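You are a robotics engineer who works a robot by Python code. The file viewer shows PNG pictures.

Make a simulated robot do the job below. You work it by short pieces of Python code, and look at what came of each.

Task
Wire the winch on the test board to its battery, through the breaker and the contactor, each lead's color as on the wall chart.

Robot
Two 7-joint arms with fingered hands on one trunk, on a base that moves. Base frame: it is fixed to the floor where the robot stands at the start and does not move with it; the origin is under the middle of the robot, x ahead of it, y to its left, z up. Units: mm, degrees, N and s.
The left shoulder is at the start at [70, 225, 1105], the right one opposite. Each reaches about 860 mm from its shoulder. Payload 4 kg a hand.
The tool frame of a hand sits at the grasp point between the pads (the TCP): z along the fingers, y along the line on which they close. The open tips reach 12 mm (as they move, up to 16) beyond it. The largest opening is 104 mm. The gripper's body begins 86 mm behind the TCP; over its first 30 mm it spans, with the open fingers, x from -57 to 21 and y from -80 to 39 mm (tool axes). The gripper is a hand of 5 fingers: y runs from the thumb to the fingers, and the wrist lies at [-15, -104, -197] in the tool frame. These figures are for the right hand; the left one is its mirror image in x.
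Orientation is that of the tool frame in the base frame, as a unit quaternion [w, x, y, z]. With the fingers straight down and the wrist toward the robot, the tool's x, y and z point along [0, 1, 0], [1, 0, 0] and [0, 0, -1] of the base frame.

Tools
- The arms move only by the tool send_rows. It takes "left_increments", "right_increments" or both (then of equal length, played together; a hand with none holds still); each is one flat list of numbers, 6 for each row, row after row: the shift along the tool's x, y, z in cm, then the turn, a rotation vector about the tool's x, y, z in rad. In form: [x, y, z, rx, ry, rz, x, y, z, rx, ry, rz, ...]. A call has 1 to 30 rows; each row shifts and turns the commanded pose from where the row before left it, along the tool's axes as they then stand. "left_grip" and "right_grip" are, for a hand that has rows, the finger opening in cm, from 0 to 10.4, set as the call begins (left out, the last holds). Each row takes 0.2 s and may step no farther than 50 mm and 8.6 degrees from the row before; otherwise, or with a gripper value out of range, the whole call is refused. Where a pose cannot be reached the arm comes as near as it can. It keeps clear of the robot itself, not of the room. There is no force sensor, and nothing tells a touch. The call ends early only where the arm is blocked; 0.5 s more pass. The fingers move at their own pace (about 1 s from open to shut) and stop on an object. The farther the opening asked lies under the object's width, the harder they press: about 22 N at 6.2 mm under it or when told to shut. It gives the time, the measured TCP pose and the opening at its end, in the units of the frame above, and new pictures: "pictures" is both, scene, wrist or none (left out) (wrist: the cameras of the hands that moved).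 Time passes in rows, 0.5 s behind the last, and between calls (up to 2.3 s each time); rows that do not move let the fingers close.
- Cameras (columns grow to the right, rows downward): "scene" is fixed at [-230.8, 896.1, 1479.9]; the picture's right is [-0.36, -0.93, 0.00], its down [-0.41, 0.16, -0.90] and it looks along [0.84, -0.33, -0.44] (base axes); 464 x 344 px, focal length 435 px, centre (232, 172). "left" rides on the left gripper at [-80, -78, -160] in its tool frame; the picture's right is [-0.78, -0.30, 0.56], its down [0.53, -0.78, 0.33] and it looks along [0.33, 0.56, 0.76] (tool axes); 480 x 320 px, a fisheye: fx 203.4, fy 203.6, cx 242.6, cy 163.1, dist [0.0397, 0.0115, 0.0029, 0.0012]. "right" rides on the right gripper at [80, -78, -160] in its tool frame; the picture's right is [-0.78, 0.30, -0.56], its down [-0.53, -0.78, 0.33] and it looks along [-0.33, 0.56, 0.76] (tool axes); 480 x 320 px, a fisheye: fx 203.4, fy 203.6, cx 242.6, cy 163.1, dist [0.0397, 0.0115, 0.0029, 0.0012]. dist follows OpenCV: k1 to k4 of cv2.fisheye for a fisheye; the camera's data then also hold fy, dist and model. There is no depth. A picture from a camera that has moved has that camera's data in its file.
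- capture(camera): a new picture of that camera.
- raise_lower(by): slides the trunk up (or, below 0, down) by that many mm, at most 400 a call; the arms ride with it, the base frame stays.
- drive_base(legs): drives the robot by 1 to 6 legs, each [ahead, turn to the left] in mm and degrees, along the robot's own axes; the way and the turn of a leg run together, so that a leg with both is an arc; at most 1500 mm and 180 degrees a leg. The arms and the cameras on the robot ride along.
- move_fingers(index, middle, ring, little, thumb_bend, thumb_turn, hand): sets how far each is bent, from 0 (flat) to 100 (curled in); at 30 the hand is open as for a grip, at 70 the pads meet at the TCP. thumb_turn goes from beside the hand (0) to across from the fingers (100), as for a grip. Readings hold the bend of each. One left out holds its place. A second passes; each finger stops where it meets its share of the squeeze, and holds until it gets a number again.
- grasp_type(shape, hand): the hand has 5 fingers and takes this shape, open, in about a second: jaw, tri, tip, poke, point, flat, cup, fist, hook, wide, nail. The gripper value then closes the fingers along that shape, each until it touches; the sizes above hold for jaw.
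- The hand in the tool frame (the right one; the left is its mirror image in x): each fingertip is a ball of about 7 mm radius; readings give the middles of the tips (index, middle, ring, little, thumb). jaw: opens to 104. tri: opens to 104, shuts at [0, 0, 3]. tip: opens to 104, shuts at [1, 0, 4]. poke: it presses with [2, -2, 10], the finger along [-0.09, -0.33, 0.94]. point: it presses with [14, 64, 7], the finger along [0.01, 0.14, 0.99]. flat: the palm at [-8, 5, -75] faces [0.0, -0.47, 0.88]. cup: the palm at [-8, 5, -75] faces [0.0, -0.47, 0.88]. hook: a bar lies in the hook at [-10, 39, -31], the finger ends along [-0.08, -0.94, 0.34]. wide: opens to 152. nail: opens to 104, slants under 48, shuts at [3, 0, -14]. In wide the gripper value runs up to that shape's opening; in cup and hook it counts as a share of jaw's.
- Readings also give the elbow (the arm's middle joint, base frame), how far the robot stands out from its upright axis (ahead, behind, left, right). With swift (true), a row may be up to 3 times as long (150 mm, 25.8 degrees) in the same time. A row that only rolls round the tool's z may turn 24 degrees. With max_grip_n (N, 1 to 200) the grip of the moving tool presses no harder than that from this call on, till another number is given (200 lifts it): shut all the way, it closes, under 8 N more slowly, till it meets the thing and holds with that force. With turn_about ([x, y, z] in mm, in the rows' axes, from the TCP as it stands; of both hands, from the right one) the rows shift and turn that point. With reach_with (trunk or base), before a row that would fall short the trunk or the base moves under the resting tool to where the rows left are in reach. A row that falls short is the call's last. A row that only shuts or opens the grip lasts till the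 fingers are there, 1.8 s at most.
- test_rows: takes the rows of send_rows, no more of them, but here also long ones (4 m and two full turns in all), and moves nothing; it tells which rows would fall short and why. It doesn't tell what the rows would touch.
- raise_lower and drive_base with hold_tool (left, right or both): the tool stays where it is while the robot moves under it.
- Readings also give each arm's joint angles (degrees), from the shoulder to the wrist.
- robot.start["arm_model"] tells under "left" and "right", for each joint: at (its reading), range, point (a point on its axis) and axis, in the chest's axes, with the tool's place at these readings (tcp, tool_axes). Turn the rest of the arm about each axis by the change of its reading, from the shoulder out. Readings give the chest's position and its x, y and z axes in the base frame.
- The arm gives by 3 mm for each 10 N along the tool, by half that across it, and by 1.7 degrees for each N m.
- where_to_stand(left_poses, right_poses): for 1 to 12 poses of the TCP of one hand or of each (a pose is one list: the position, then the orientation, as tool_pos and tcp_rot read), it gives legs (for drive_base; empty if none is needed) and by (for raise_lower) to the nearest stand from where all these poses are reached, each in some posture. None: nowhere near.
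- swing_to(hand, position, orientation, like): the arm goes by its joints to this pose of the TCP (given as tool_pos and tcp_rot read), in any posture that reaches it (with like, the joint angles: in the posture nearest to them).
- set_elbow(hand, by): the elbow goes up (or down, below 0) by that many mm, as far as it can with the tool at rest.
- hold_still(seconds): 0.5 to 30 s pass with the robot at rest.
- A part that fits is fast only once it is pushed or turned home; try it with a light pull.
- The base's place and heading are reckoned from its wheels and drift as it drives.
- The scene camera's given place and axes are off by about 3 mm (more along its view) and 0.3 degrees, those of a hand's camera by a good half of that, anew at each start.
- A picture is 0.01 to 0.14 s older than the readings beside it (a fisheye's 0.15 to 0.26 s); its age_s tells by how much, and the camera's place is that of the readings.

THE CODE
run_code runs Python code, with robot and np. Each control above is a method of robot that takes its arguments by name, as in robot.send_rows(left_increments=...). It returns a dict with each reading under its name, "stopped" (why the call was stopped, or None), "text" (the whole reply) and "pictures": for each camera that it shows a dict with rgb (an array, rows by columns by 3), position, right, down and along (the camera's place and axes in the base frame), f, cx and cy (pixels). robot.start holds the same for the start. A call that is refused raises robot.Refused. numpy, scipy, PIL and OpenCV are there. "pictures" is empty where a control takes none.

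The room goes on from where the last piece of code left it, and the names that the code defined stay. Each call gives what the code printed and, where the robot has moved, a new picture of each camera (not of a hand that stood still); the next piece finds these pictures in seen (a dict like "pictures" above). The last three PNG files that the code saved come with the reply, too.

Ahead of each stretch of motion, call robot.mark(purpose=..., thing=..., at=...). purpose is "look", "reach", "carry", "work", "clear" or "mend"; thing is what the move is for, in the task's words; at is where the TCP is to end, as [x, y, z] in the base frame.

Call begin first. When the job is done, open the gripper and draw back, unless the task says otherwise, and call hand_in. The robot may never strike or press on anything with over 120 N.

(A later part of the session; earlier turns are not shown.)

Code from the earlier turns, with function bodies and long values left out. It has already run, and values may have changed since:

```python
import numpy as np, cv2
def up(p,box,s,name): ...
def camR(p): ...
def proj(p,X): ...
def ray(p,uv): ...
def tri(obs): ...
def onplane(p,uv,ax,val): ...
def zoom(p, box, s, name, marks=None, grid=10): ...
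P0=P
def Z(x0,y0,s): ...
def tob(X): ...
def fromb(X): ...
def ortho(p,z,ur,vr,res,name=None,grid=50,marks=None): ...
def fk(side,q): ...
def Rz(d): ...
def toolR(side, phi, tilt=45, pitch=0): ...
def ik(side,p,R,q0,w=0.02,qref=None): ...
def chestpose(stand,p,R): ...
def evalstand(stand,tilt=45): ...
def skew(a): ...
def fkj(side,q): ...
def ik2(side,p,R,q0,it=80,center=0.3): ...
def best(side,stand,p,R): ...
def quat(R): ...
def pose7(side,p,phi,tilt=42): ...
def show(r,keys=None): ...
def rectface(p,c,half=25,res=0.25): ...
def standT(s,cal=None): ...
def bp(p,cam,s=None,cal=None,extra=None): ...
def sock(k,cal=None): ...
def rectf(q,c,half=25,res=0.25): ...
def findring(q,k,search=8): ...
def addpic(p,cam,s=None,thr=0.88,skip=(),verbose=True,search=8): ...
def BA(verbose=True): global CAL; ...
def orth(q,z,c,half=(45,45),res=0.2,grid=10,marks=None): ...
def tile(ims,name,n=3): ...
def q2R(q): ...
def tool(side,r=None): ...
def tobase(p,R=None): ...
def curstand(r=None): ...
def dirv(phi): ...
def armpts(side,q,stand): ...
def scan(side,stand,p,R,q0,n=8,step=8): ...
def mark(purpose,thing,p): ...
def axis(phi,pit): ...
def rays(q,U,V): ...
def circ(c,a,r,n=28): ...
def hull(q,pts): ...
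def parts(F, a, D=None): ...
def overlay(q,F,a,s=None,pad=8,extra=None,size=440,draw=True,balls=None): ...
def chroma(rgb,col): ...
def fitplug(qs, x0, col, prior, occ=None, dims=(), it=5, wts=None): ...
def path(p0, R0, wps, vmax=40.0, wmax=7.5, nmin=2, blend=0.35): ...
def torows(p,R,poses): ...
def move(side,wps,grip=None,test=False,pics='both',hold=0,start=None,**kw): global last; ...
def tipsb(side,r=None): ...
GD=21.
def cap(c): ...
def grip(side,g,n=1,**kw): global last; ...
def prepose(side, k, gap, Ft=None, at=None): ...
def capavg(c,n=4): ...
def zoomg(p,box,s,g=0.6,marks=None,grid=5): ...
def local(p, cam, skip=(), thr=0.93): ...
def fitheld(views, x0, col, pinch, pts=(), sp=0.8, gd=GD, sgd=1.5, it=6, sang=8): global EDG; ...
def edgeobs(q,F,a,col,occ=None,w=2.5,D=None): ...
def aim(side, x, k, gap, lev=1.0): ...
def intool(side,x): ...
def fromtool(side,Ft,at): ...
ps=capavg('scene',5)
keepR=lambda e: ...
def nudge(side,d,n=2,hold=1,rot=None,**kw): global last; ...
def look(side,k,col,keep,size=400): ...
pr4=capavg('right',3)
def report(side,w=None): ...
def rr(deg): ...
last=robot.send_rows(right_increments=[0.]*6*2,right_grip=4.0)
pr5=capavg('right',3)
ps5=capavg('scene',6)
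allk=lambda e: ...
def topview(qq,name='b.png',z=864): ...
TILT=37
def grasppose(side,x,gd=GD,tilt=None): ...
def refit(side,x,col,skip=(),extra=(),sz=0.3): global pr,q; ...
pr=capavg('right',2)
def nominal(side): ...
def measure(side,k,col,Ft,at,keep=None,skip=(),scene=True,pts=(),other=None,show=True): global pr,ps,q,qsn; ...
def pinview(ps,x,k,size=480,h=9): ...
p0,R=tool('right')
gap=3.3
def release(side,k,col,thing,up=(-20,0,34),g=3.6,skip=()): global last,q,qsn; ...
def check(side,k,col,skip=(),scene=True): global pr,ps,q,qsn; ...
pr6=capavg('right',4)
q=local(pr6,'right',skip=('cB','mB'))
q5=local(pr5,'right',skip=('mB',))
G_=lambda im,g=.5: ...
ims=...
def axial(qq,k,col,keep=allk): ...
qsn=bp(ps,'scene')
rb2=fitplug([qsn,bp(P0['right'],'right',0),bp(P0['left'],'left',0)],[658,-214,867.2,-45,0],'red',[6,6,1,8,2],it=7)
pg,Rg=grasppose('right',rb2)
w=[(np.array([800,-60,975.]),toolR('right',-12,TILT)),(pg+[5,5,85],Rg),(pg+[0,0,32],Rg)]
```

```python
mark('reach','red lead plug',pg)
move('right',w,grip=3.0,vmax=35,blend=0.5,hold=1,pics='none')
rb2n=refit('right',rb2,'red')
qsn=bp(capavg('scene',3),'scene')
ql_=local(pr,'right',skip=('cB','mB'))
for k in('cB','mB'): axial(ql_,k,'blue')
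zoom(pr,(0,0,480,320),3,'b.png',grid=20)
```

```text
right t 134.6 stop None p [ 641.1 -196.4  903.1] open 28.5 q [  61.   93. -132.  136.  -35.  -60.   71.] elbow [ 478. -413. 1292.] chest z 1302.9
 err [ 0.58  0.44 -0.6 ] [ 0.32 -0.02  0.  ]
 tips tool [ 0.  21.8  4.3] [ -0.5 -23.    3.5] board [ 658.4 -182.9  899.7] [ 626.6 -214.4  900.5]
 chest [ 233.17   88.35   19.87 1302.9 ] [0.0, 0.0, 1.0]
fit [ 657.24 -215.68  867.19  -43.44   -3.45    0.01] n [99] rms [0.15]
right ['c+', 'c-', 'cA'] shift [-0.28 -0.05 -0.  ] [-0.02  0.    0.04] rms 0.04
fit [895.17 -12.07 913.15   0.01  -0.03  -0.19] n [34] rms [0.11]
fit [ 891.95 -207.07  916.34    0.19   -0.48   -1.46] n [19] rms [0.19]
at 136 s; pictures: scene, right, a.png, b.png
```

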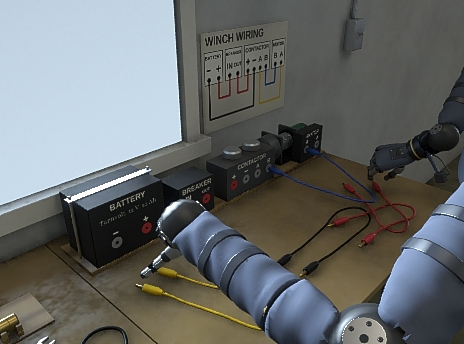

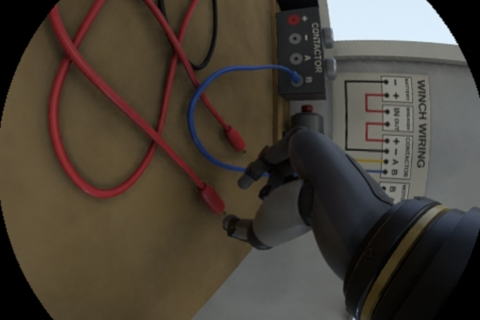

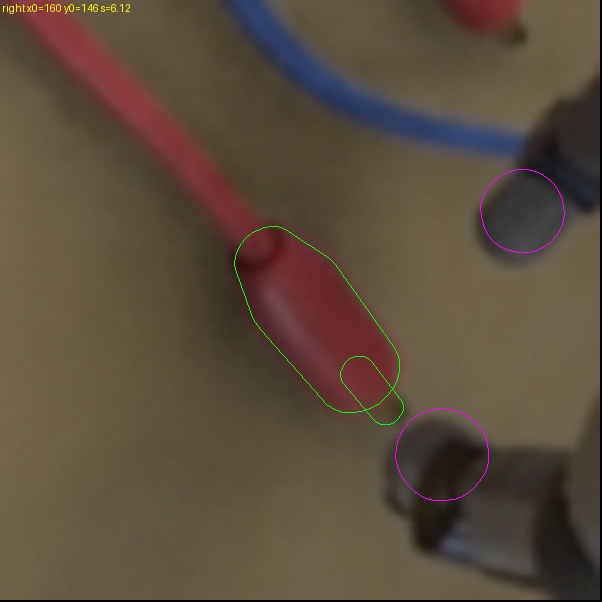

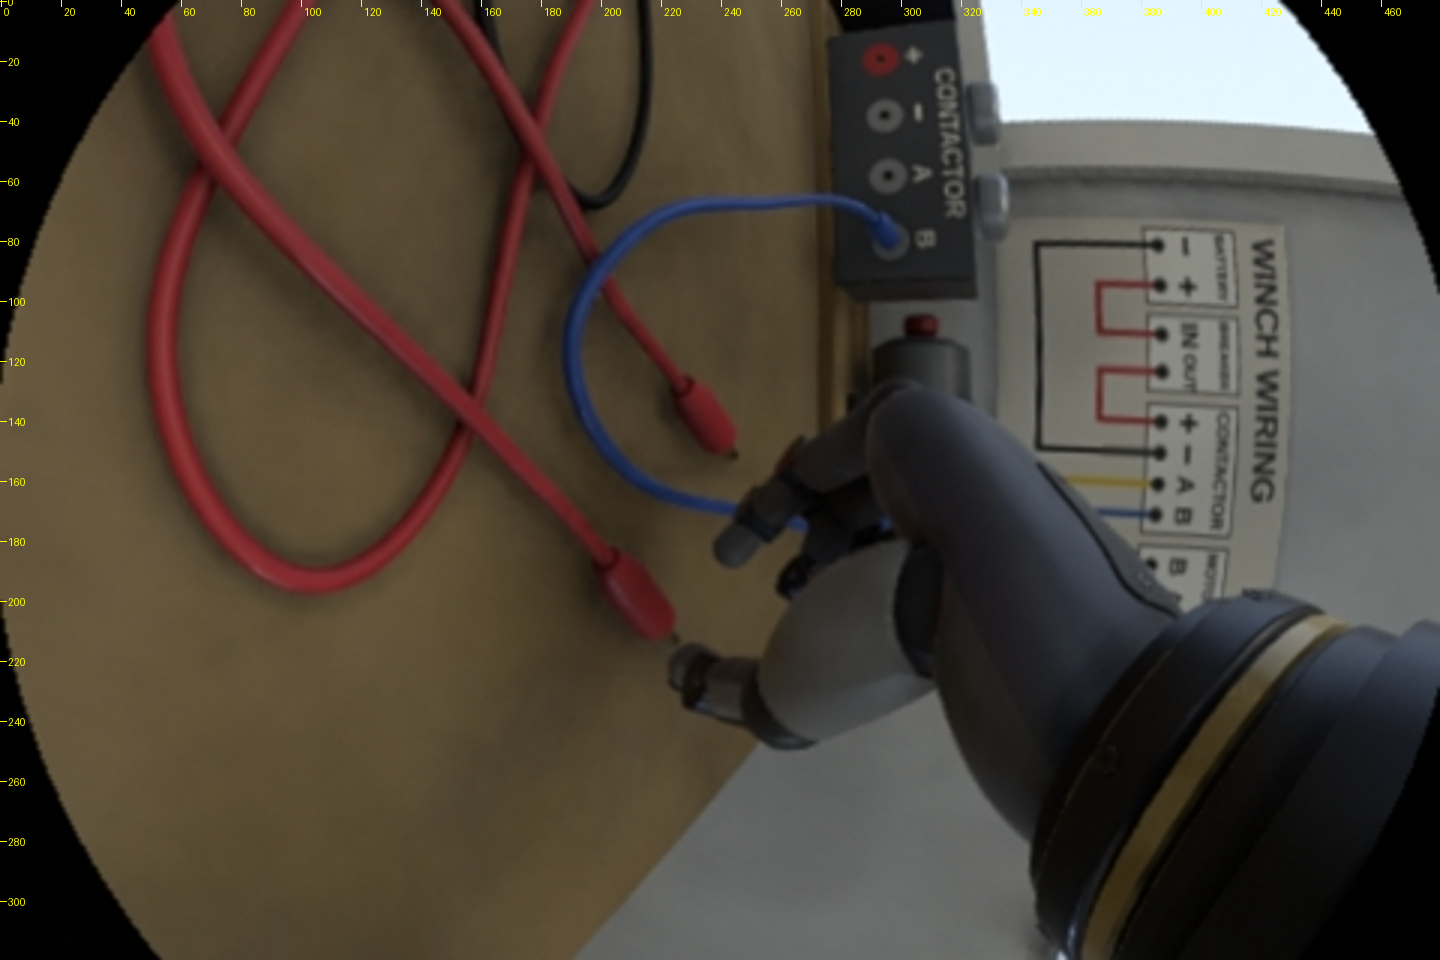

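```python
def pick(side,x,dz=0,gd=GD,tilt=None):
    global pr,q
    pg,Rg=grasppose(side,x,gd,tilt); pg=pg+[0,0,dz]
    move(side,[(pg+[0,0,7],Rg),(pg,Rg)],vmax=12,nmin=3,pics='none')
    grip(side,0.0,n=4)
    pr=capavg(side,2); q=bp(pr,side)
    tile([overlay(q,x[:3],axis(*x[3:]),size=500,pad=20,balls=tipsb(side),draw=d) for d in(True,False)],'a.png',2)
xm=np.r_[(rb2[:3]+rb2n[:3])/2,-44,-3]
pick('right',xm)
```

```text
right t 138.9 stop None p [ 640.9 -197.6  872. ] open 28.5 q [  58.   87. -134.  131.  -39.  -63.   76.] elbow [ 506. -400. 1270.] chest z 1302.9
 err [0.03 0.87 0.3 ] [-0.17 -0.35 -0.07]
 tips tool [ 0.  21.8  4.3] [ -0.5 -23.    3.5] board [ 657.9 -183.7  868.6] [ 626.7 -215.8  869.5]
 chest [ 233.43   88.44   19.87 1302.9 ] [0.0002, 0.0001, 1.0]
right t 141.1 stop None p [ 640.8 -197.7  872.1] open 8.4 q [  58.   87. -134.  131.  -39.  -63.   76.] elbow [ 506. -400. 1270.] chest z 1302.9
 tips tool [ 0.7 11.   4. ] [ -0.3 -14.4   2.7] board [ 649.8 -191.1  868.5] [ 632.1 -209.4  870.1]
 chest [ 233.3    88.39   19.87 1302.9 ] [0.0001, 0.0, 1.0]
at 141 s; pictures: scene, right, a.png
```

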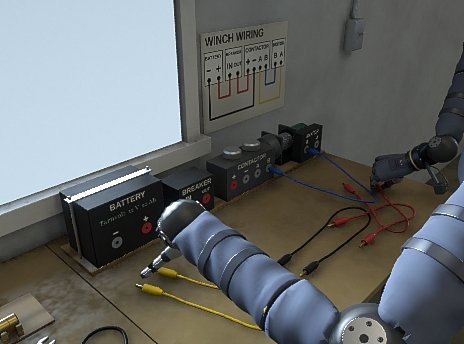

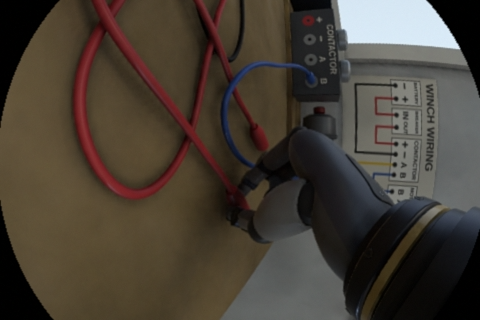

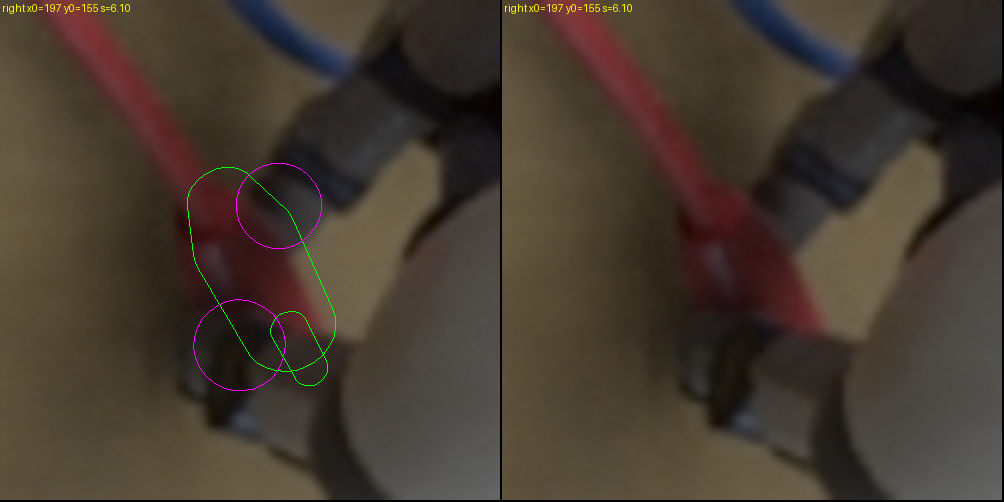

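```python
p,R=tool('right')
w=[(p+[5,10,70],toolR('right',-40,TILT)),(np.array([665,-70,985.]),toolR('right',-32,TILT)),(np.array([670,110,985.]),toolR('right',-22,TILT))]
r=move('right',w,test=True,vmax=28,blend=0.5)
if 'every row' in r['text']:
    mark('carry','red lead plug',w[-1][0])
    move('right',w,vmax=28,blend=0.5,hold=2,pics='none')
    ps=capavg('scene',2); topview(bp(ps,'scene'))
```

```text
16 rows; right hand would fall short: row 5, 6, 7, 8, 9, 10 (row 5: joint 4 at its end (1 is at the shoulder); short by 15.0 mm and 1.0 degrees; another posture of the arm reaches the last pose; with reach_with the robot looks for a place from which the rows are in reach)
right fingertips at the last pose, as now bent (base frame): [[565.0, 391.0, 981.0], [536.0, 375.0, 1036.0], [545.0, 374.0, 1052.0], [552.0, 373.0, 1063.0], [567.0, 366.0, 982.0]]
at 144 s; pictures: scene
```

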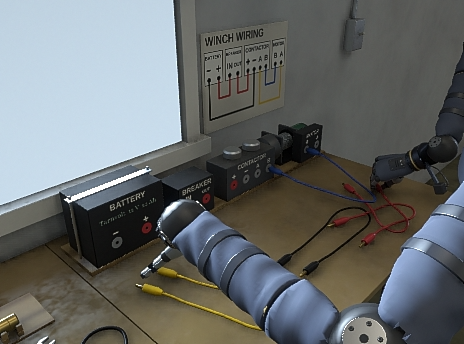

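```python
w=[(p+[12,10,55],toolR('right',-36,TILT)),(np.array([685,-70,955.]),toolR('right',-22,TILT)),(np.array([690,110,960.]),toolR('right',-15,TILT))]
r=move('right',w,test=True,vmax=28,blend=0.5)
if 'every row' in r['text']:
    mark('carry','red lead plug',w[-1][0])
    move('right',w,vmax=28,blend=0.5,hold=2,pics='none')
    ps=capavg('scene',2); topview(bp(ps,'scene'))
```

```text
15 rows; every row is in reach
right fingertips at the last pose, as now bent (base frame): [[581.0, 399.0, 955.0], [555.0, 380.0, 1010.0], [564.0, 380.0, 1026.0], [571.0, 380.0, 1037.0], [586.0, 375.0, 957.0]]
right t 149.1 stop None p [687.8 109.2 958.7] open 8.1 q [  65.   49. -105.  134.    2.  -70.   37.] elbow [ 650. -253. 1201.] chest z 1302.9
 err [-2.24 -0.78 -1.3 ] [0.12 0.48 0.24]
 tips tool [ 0.7 11.   4. ] [ -1.9 -14.    3.2] board [692.3 119.4 955.1] [687.5  94.8 957.3]
 chest [ 232.19   88.14   19.87 1302.9 ] [0.0002, 0.0001, 1.0]
at 149 s; pictures: scene, right, b.png
```

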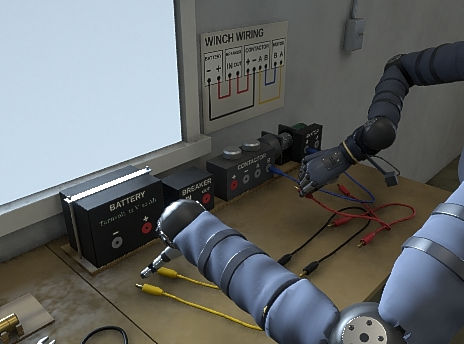

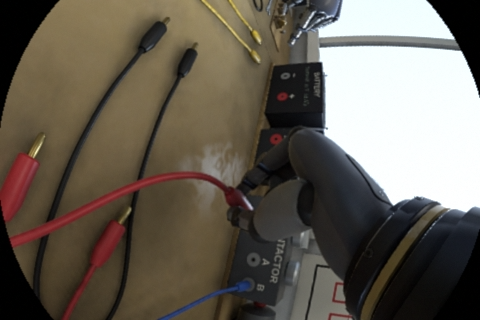

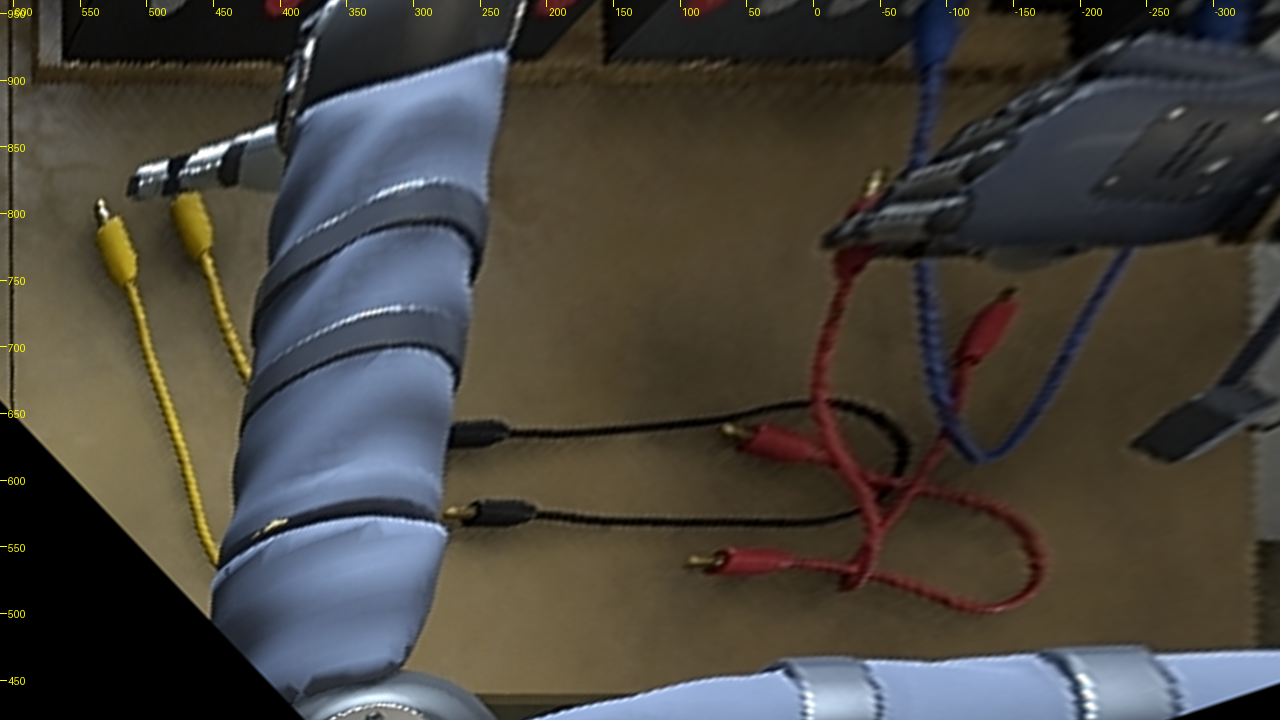

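```python
w=[(np.array([670,370,1075.]),toolR('right',25,TILT))]
r=move('right',w,test=True,vmax=28)
if 'every row' in r['text']:
    mark('carry','red lead plug',w[-1][0])
    move('right',w,vmax=28,hold=2,pics='none')
    ps=capavg('scene',2); topview(bp(ps,'scene'))
```

```text
13 rows; every row is in reach
right fingertips at the last pose, as now bent (base frame): [[447.0, 625.0, 1071.0], [438.0, 594.0, 1126.0], [446.0, 599.0, 1142.0], [450.0, 603.0, 1154.0], [467.0, 609.0, 1072.0]]
right t 155.1 stop None p [ 670.2  371.4 1075.8] open 8.0 q [  89.   17. -100.  107.   47.  -43.    2.] elbow [ 704.  -64. 1296.] chest z 1302.6
 err [0.23 1.45 0.8 ] [-0.13 -0.17 -0.04]
 tips tool [ 0.7 11.   4. ] [  1.1 -13.1   2.8] board [ 667.3  382.2 1072.2] [ 676.5  359.9 1072.9]
 chest [ 232.05   88.32   19.87 1302.6 ] [0.0001, 0.0002, 1.0]
at 155 s; pictures: scene, right, b.png
```

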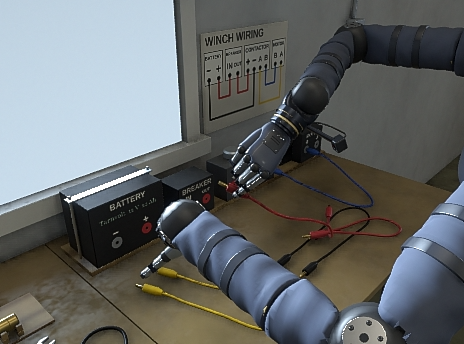

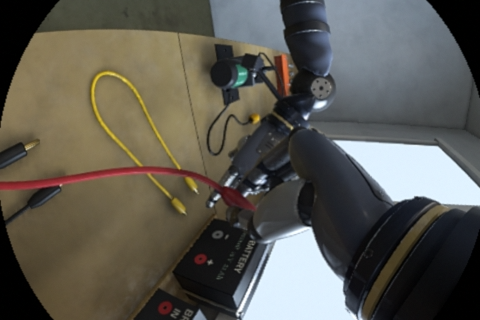

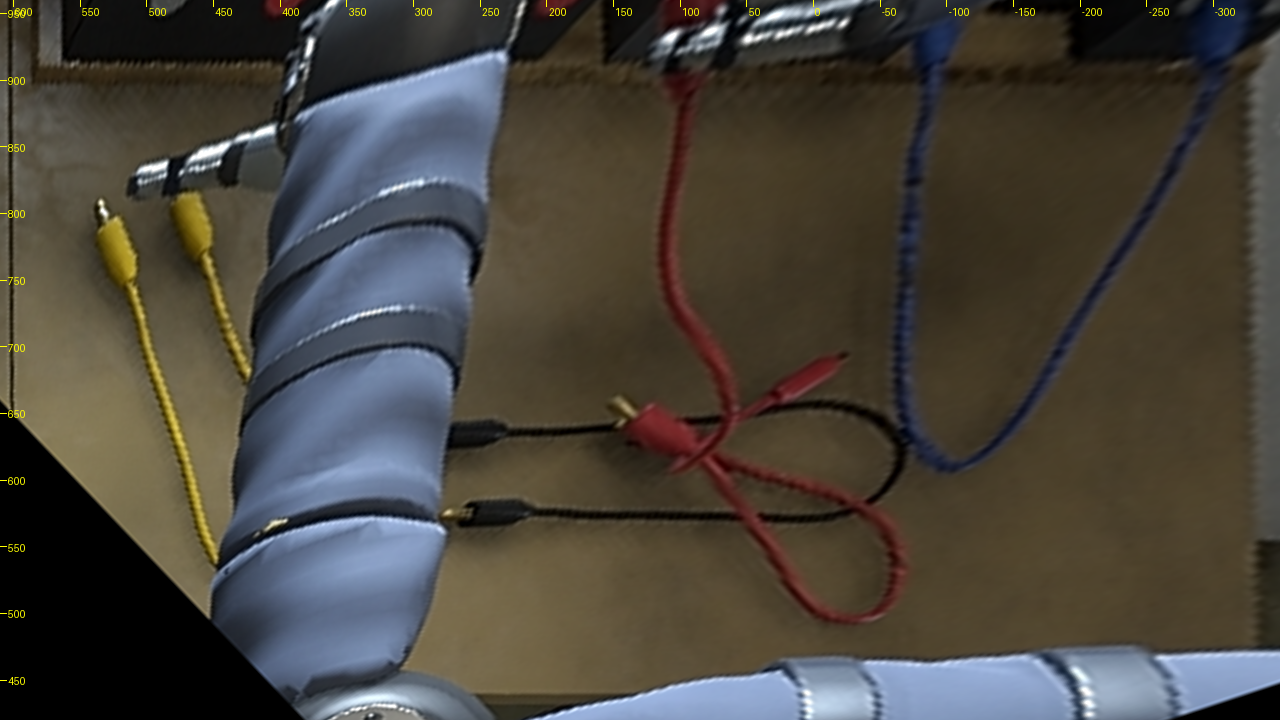

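```python
ps=capavg('scene',8); pl=capavg('left',3); pr=capavg('right',3)
tile([zoomg(ps,(285,190,375,250),14,g=0.7)],'a.png',1)
tile([zoomg(P0['right'],(105,135,205,205),7,g=0.8),zoomg(P0['left'],(335,55,405,125),8,g=0.8)],'b.png',2)
tile([zoomg(pl,(0,0,480,320),2,g=0.8,grid=20),zoomg(pr,(200,160,280,240),8,g=0.6)],'c.png',2)
```

```text
at 159 s; pictures: a.png, b.png, c.png
```

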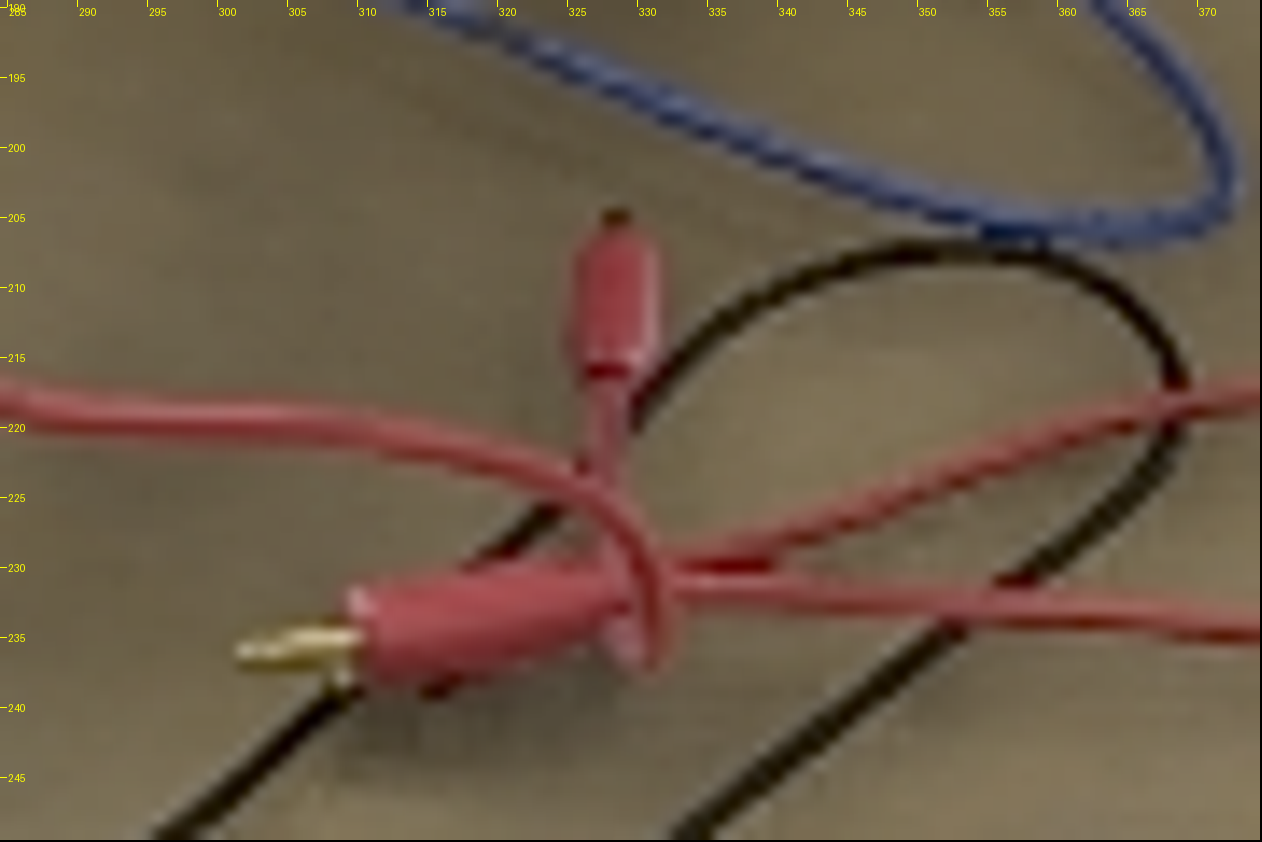

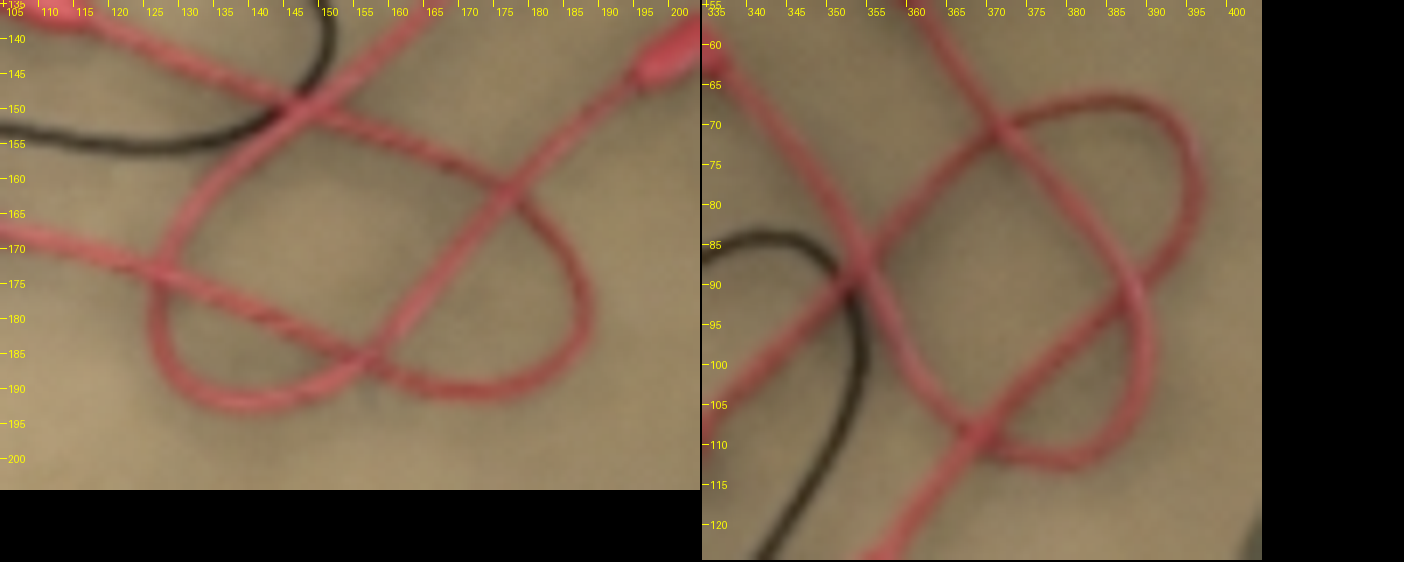

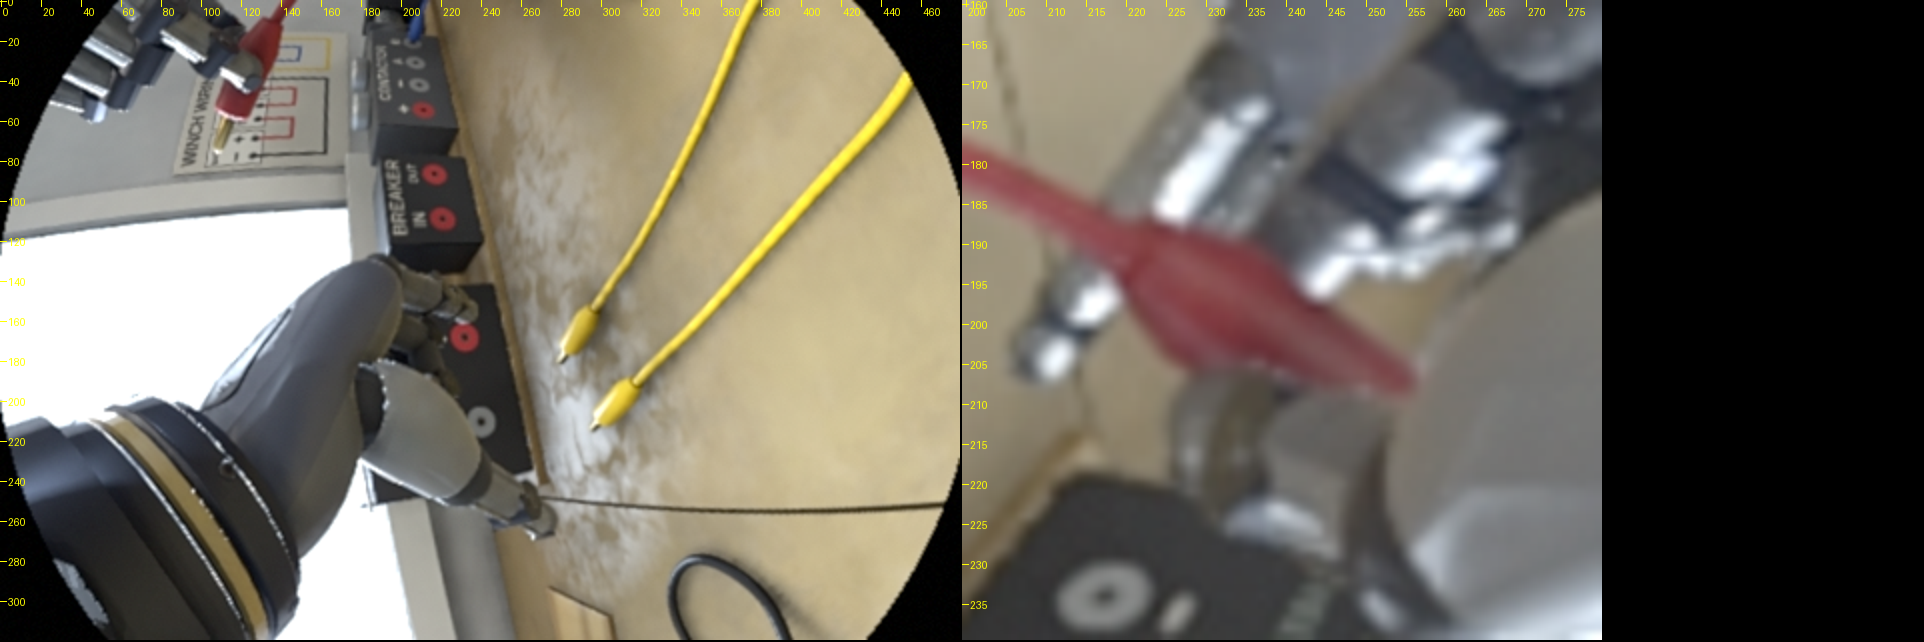

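```python
q=bp(pr,'right'); ql=bp(pl,'left'); qsn=bp(ps,'scene')
Ft,at=nominal('right'); xp=fromtool('right',Ft,at); pinch=xp[:3]-22.5*axis(*xp[3:]); print(xp)
x0=np.r_[pinch+22.5*axis(xp[3]+4,18),xp[3]+4,18]
x=fitheld([(q,keepR,1),(ql,lambda e:(e[:,1]>48)|(e[:,1]<22),0.6),(qsn,lambda e:e[:,0]<233,1)],x0,'red',pinch,sp=2,gd=22.5,sgd=3,sang=15,it=10)
tile([overlay(k,x[:3],axis(*x[3:]),size=440,pad=10) for k in(q,ql,qsn)],'a.png',3)
w=[(np.array([735,170,1230.]),toolR('right',10,80)),(np.array([745,120,1290.]),toolR('right',5,95))]
move('right',w,test=True,vmax=28)
move('right',w+[(np.array([745,110,1440.]),toolR('right',5,105))],test=True,vmax=28);
```

```text
[ 692.32711212  380.60011954 1072.03806497   26.9679952     1.59540278]
F [ 692.9  376.5 1078.7] yaw,pitch [26.6 25.6] tip [ 709.1  384.6 1087.3] +- [0.2 0.3 0.2] gd 22.3 off [ 2.7 -2.8 -2.3] bias [-0.15  0.38  0.01] n [79, 79, 14] res [0.62, 0.45, 0.7]
14 rows; right hand would fall short: row 10, 11, 12, 13 (row 10: joint 4 at its end (1 is at the shoulder); short by 4.0 mm and 1.0 degrees; the last pose is in reach with the trunk moved by 100.0 mm; with reach_with the robot looks for a place from which the rows are in reach)
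right fingertips at the last pose, as now bent (base frame): [[628.0, 433.0, 1288.0], [580.0, 390.0, 1292.0], [574.0, 383.0, 1308.0], [568.0, 380.0, 1320.0], [639.0, 410.0, 1289.0]]
20 rows; right hand would fall short: row 11, 12, 13 (row 11: joint 4 at its end (1 is at the shoulder); short by 23.0 mm and 4.0 degrees; the last pose is in reach with the trunk moved by -50.0 mm; with reach_with the robot looks for a place from which the rows are in reach)
right fingertips at the last pose, as now bent (base frame): [[632.0, 423.0, 1439.0], [585.0, 381.0, 1432.0], [576.0, 373.0, 1446.0], [569.0, 368.0, 1456.0], [643.0, 401.0, 1440.0]]
at 162 s; pictures: scene, a.png
```

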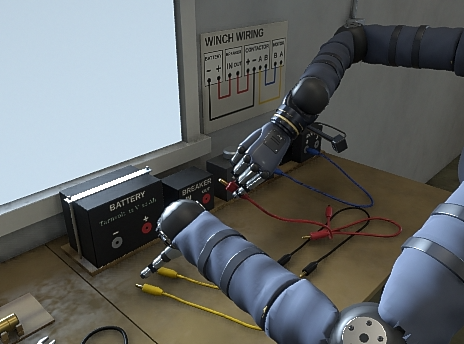

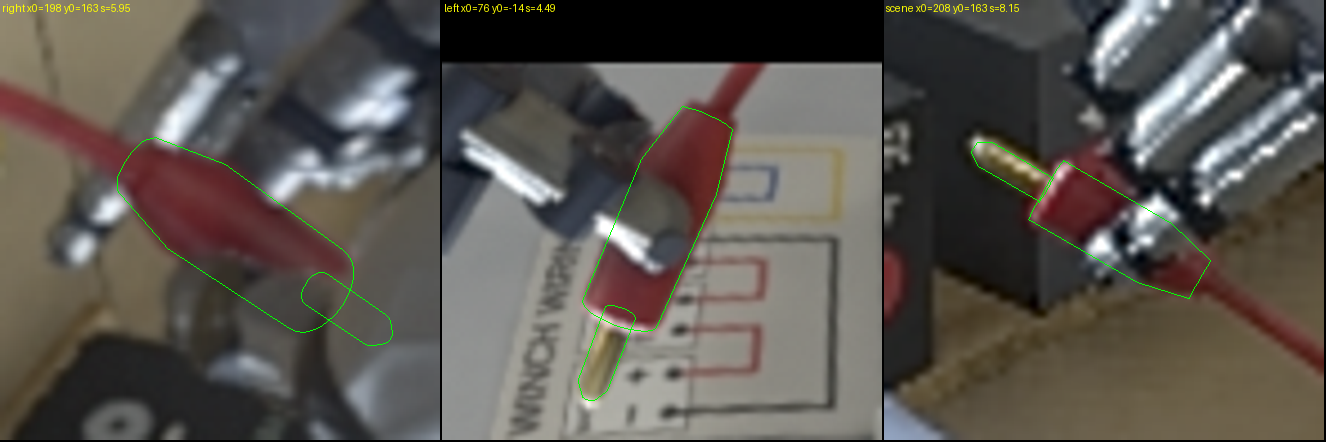

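```python
w1=[(np.array([745,270,1190.]),toolR('right',20,80)),(np.array([775,170,1290.]),toolR('right',10,110))]
move('right',w1,test=True,vmax=28)
w2=[(np.array([775,150,1440.]),toolR('right',10,125))]
move('right',w1+w2,test=True,vmax=28);
```

```text
14 rows; every row is in reach
right fingertips at the last pose, as now bent (base frame): [[632.0, 490.0, 1289.0], [590.0, 444.0, 1277.0], [581.0, 435.0, 1290.0], [573.0, 429.0, 1300.0], [646.0, 469.0, 1290.0]]
19 rows; every row is in reach
right fingertips at the last pose, as now bent (base frame): [[640.0, 472.0, 1440.0], [602.0, 429.0, 1412.0], [591.0, 418.0, 1422.0], [581.0, 411.0, 1429.0], [654.0, 451.0, 1441.0]]
at 165 s; pictures: scene
```

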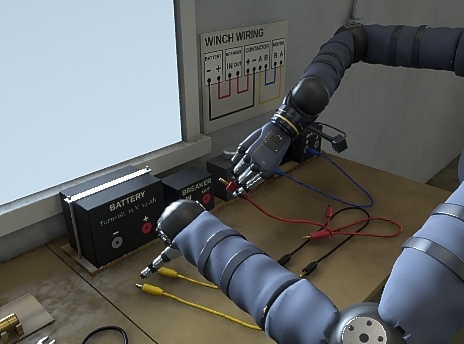

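```python
mark('mend','red lead, woven through the other red lead',w2[-1][0])
move('right',w1,vmax=28,hold=2,pics='none')
ps=capavg('scene',3); tile([zoomg(ps,(240,60,420,270),5,g=0.7,grid=10)],'a.png',1)
```

```text
right t 168.0 stop None p [ 775.5  169.1 1288.6] open 7.5 q [ 81.  55. -96. 137. -36. -57.   5.] elbow [ 653. -273. 1267.] chest z 1302.3
 err [ 0.54 -0.88 -1.4 ] [-0.    0.01  0.08]
 tips tool [ 0.7 11.   4. ] [  0.5 -14.2   3.5] board [ 777.5  180.6 1289.3] [ 781.4  155.7 1289.3]
 chest [ 232.52   89.09   19.87 1302.3 ] [0.0002, 0.0002, 1.0]
at 168 s; pictures: scene, right, a.png
```

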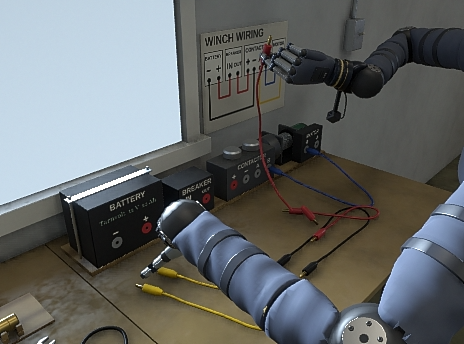

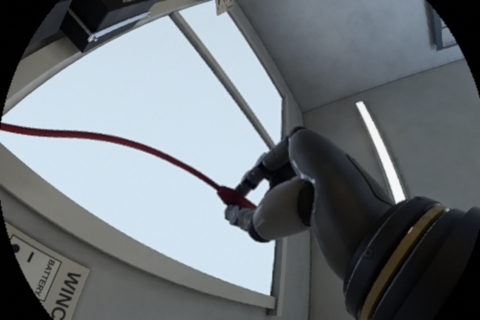

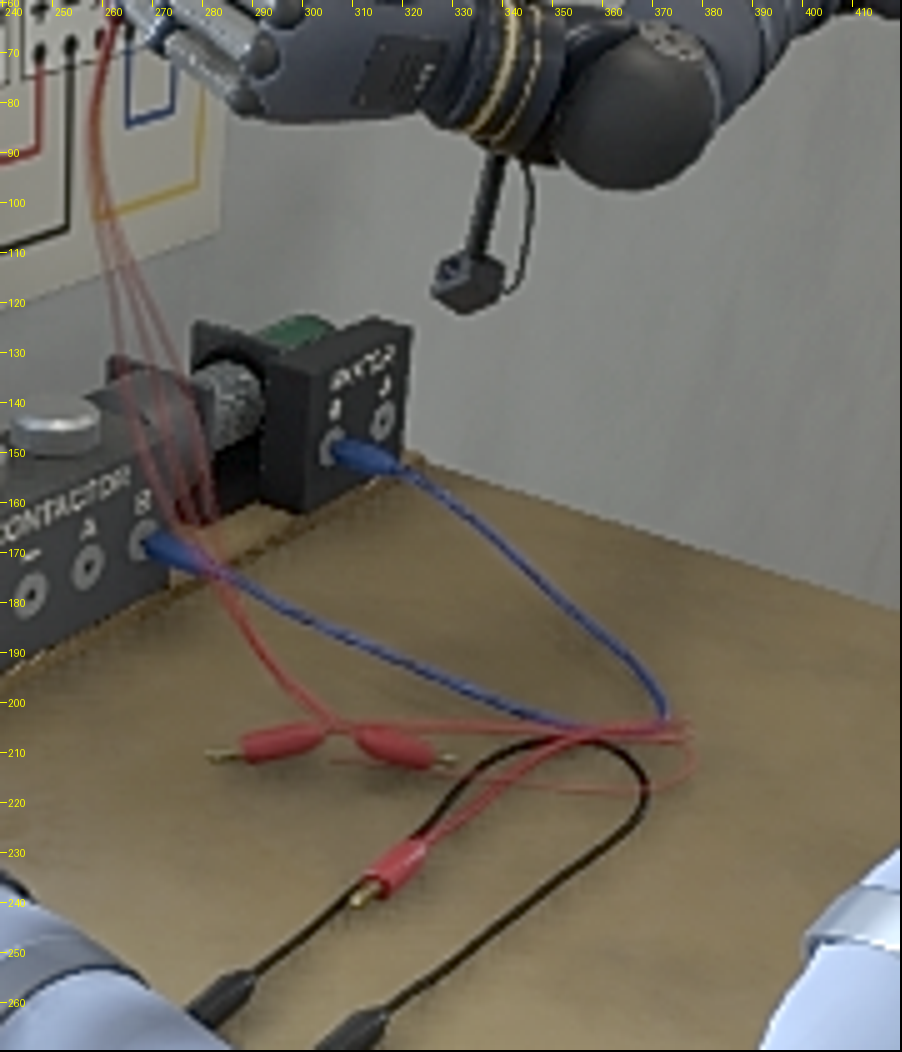

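```python
ps=capavg('scene',3); pl=capavg('left',2); tile([zoomg(ps,(260,160,400,270),9,g=0.7,grid=10)],'a.png',1); topview(bp(ps,'scene'))
tile([zoomg(pl,(160,0,400,120),4,g=0.8,grid=20)],'c.png',1)
```

```text
at 171 s; pictures: a.png, b.png, c.png
```

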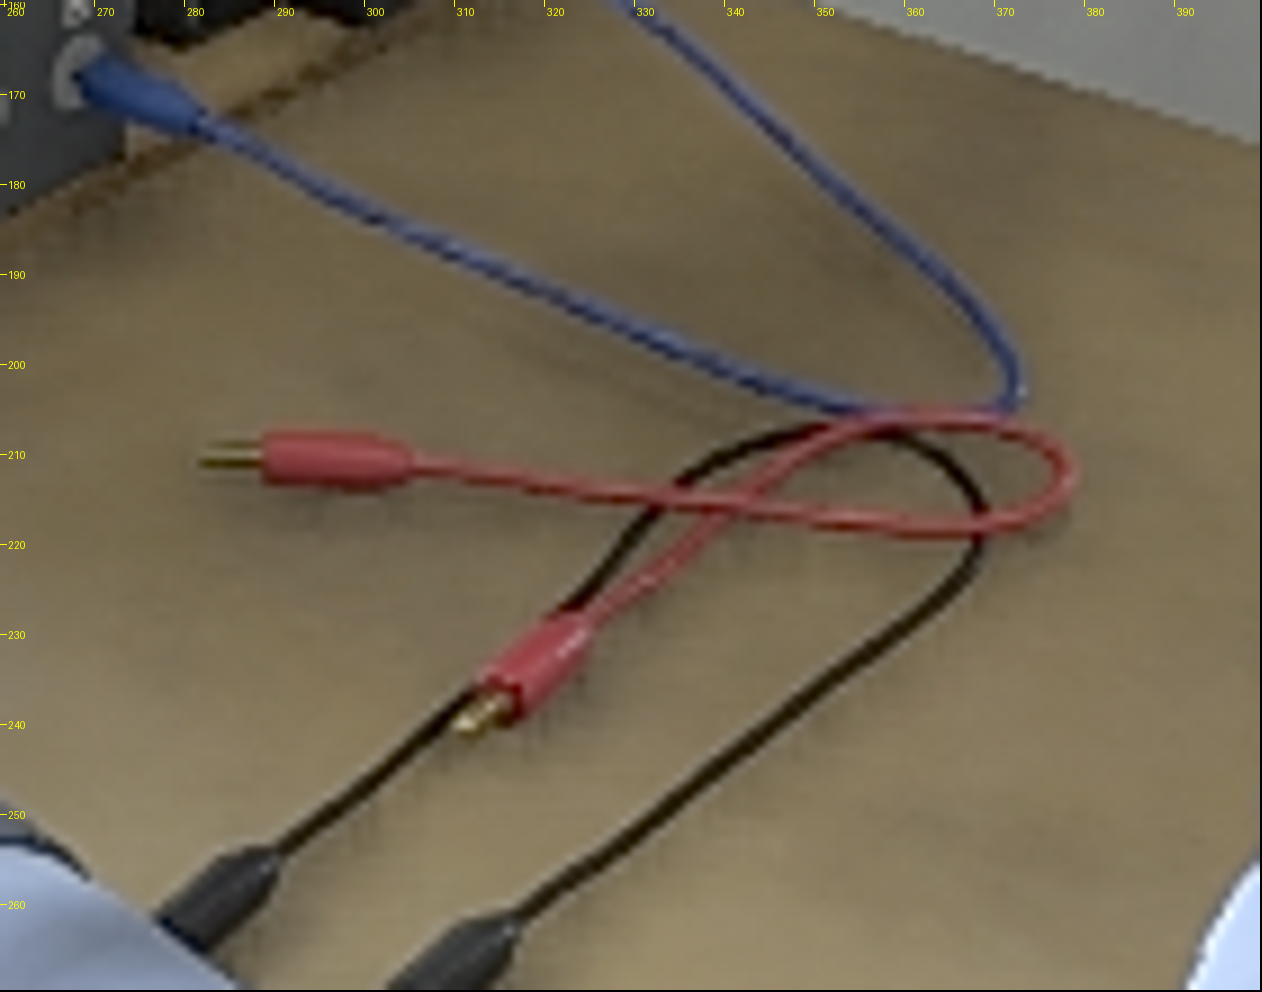

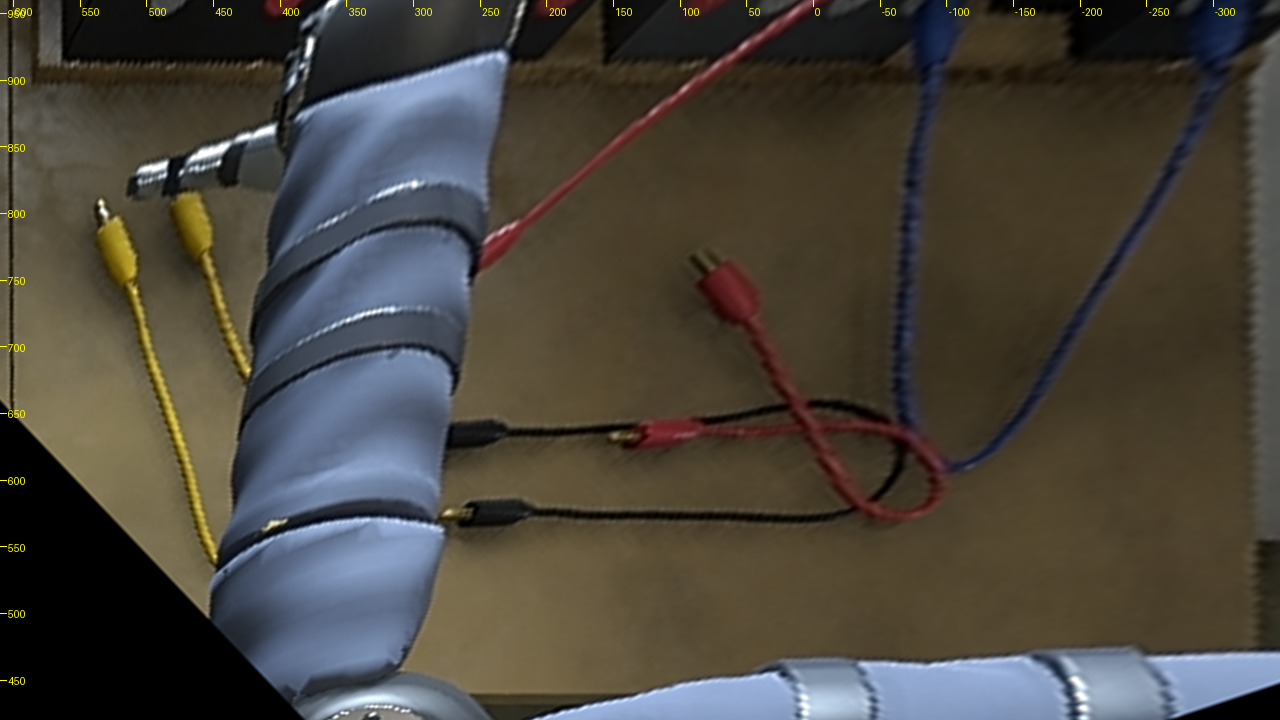

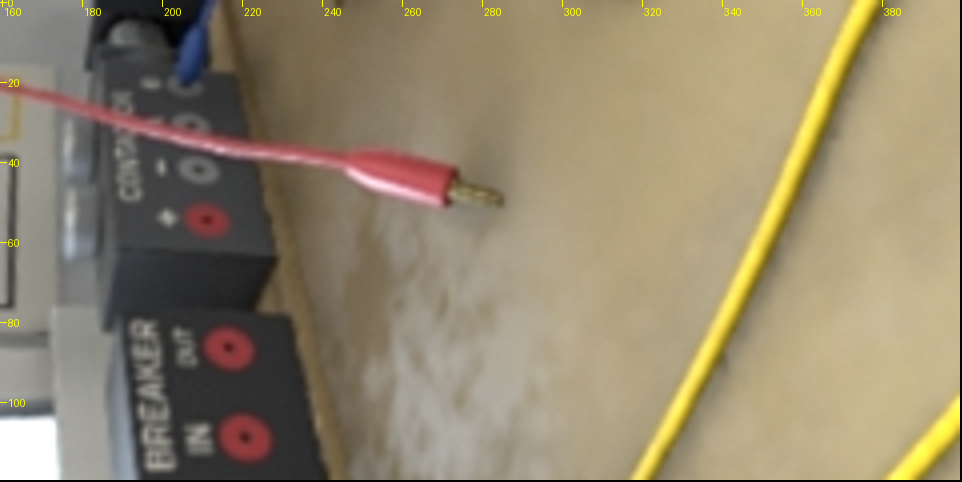

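```python
ps=capavg('scene',3); pl=capavg('left',2); pr=capavg('right',2); qsn=bp(ps,'scene'); ql=bp(pl,'left'); q=bp(pr,'right')
tile([zoomg(ps,(215,20,300,240),4,g=0.7,grid=10),zoomg(pl,(160,0,320,100),5,g=0.8,grid=10)],'a.png',2)
print(onplane(ql,(285,50),2,861).round())
Ft,at=nominal('right'); xp=fromtool('right',Ft,at); pinch=xp[:3]-22.5*axis(*xp[3:]); print(xp)
tile([overlay(k,xp[:3],axis(*xp[3:]),size=440,pad=10) for k in(q,qsn)],'b.png',2)
```

```text
[722. 310. 861.]
[ 786.17989731  169.97863458 1310.32522741   17.51599828   74.36196431]
at 173 s; pictures: a.png, b.png
```

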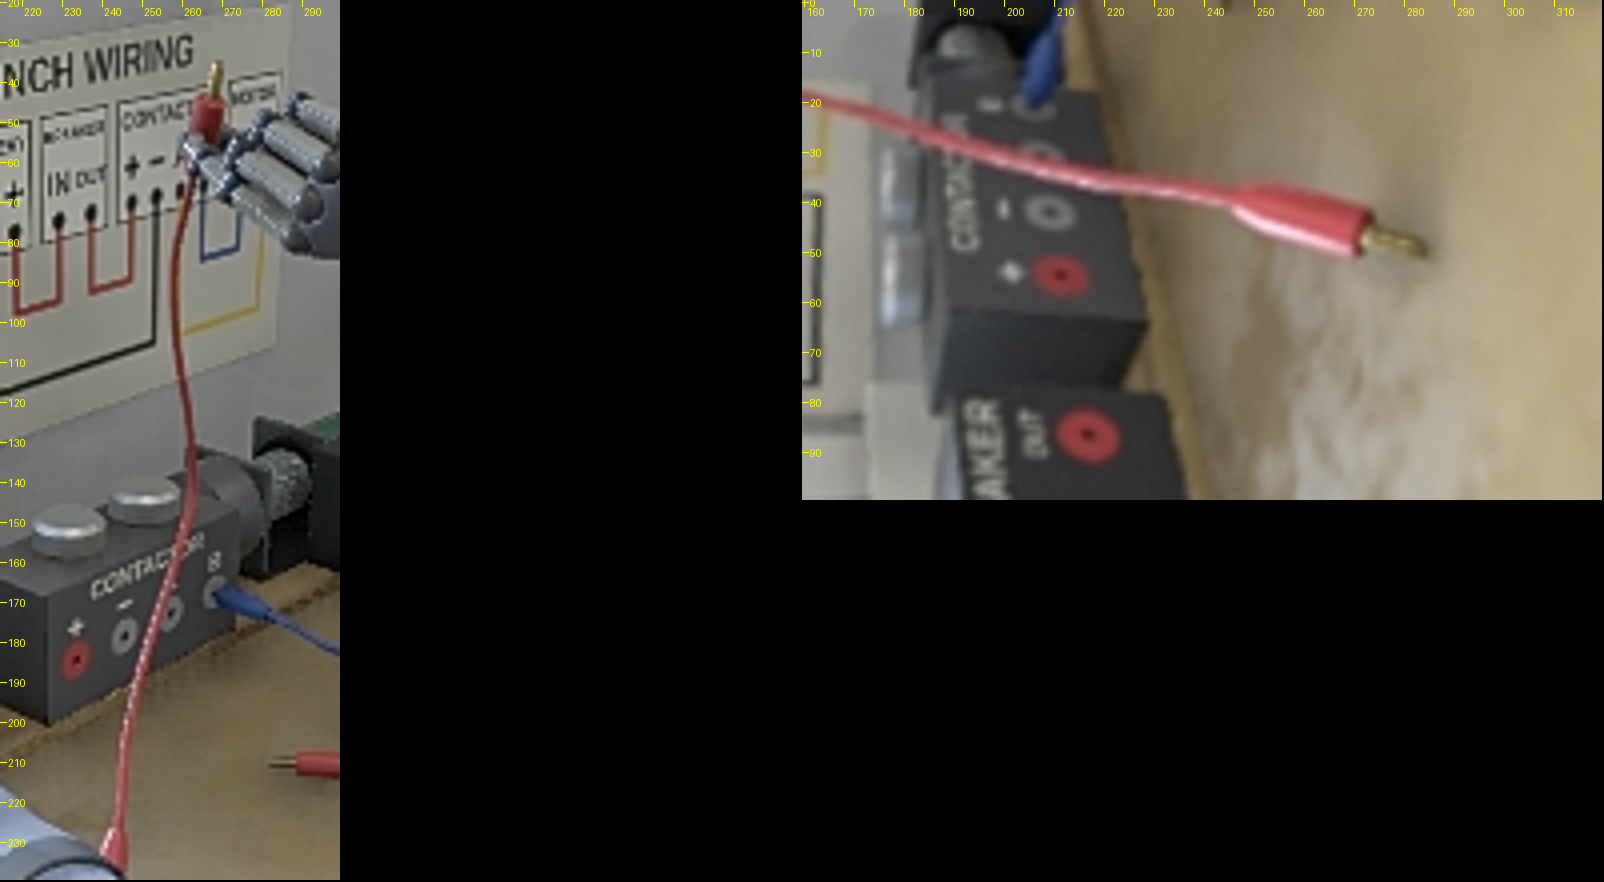

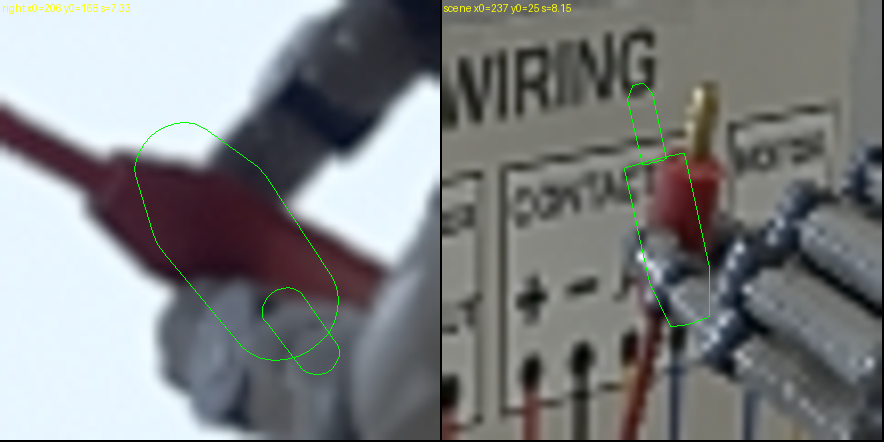

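```python
w=[(np.array([800,290,1320.]),toolR('right',10,105)),(np.array([790,310,1240.]),toolR('right',8,88)),(np.array([730,300,1090.]),toolR('right',5,58)),(np.array([720,290,985.]),toolR('right',3,40))]
r=move('right',w,test=True,vmax=24,wmax=6)
if 'every row' in r['text']:
    mark('carry','red lead plug',w[-1][0])
    move('right',w,vmax=24,wmax=6,hold=3,pics='none')
    ps=cap('scene'); topview(bp(ps,'scene')); pl=cap('left'); zoom(pl,(0,0,480,320),2,'c.png',grid=20)
```

```text
22 rows; every row is in reach
right fingertips at the last pose, as now bent (base frame): [[530.0, 576.0, 982.0], [507.0, 549.0, 1035.0], [516.0, 550.0, 1051.0], [521.0, 552.0, 1064.0], [542.0, 554.0, 983.0]]
right t 181.0 stop None p [718.3 290.5 986.4] open 7.6 q [ 66.  25. -93. 111.  18. -60.  15.] elbow [ 678. -120. 1177.] chest z 1302.0
 err [-1.69  0.52  1.4 ] [-0.08  0.12  0.02]
 tips tool [ 0.7 11.   4. ] [  0.3 -13.5   2.9] board [719.8 301.6 982.9] [720.7 277.1 984. ]
 chest [ 232.34   89.17   19.87 1302.  ] [0.0, 0.0002, 1.0]
at 182 s; pictures: scene, right, b.png, c.png
```

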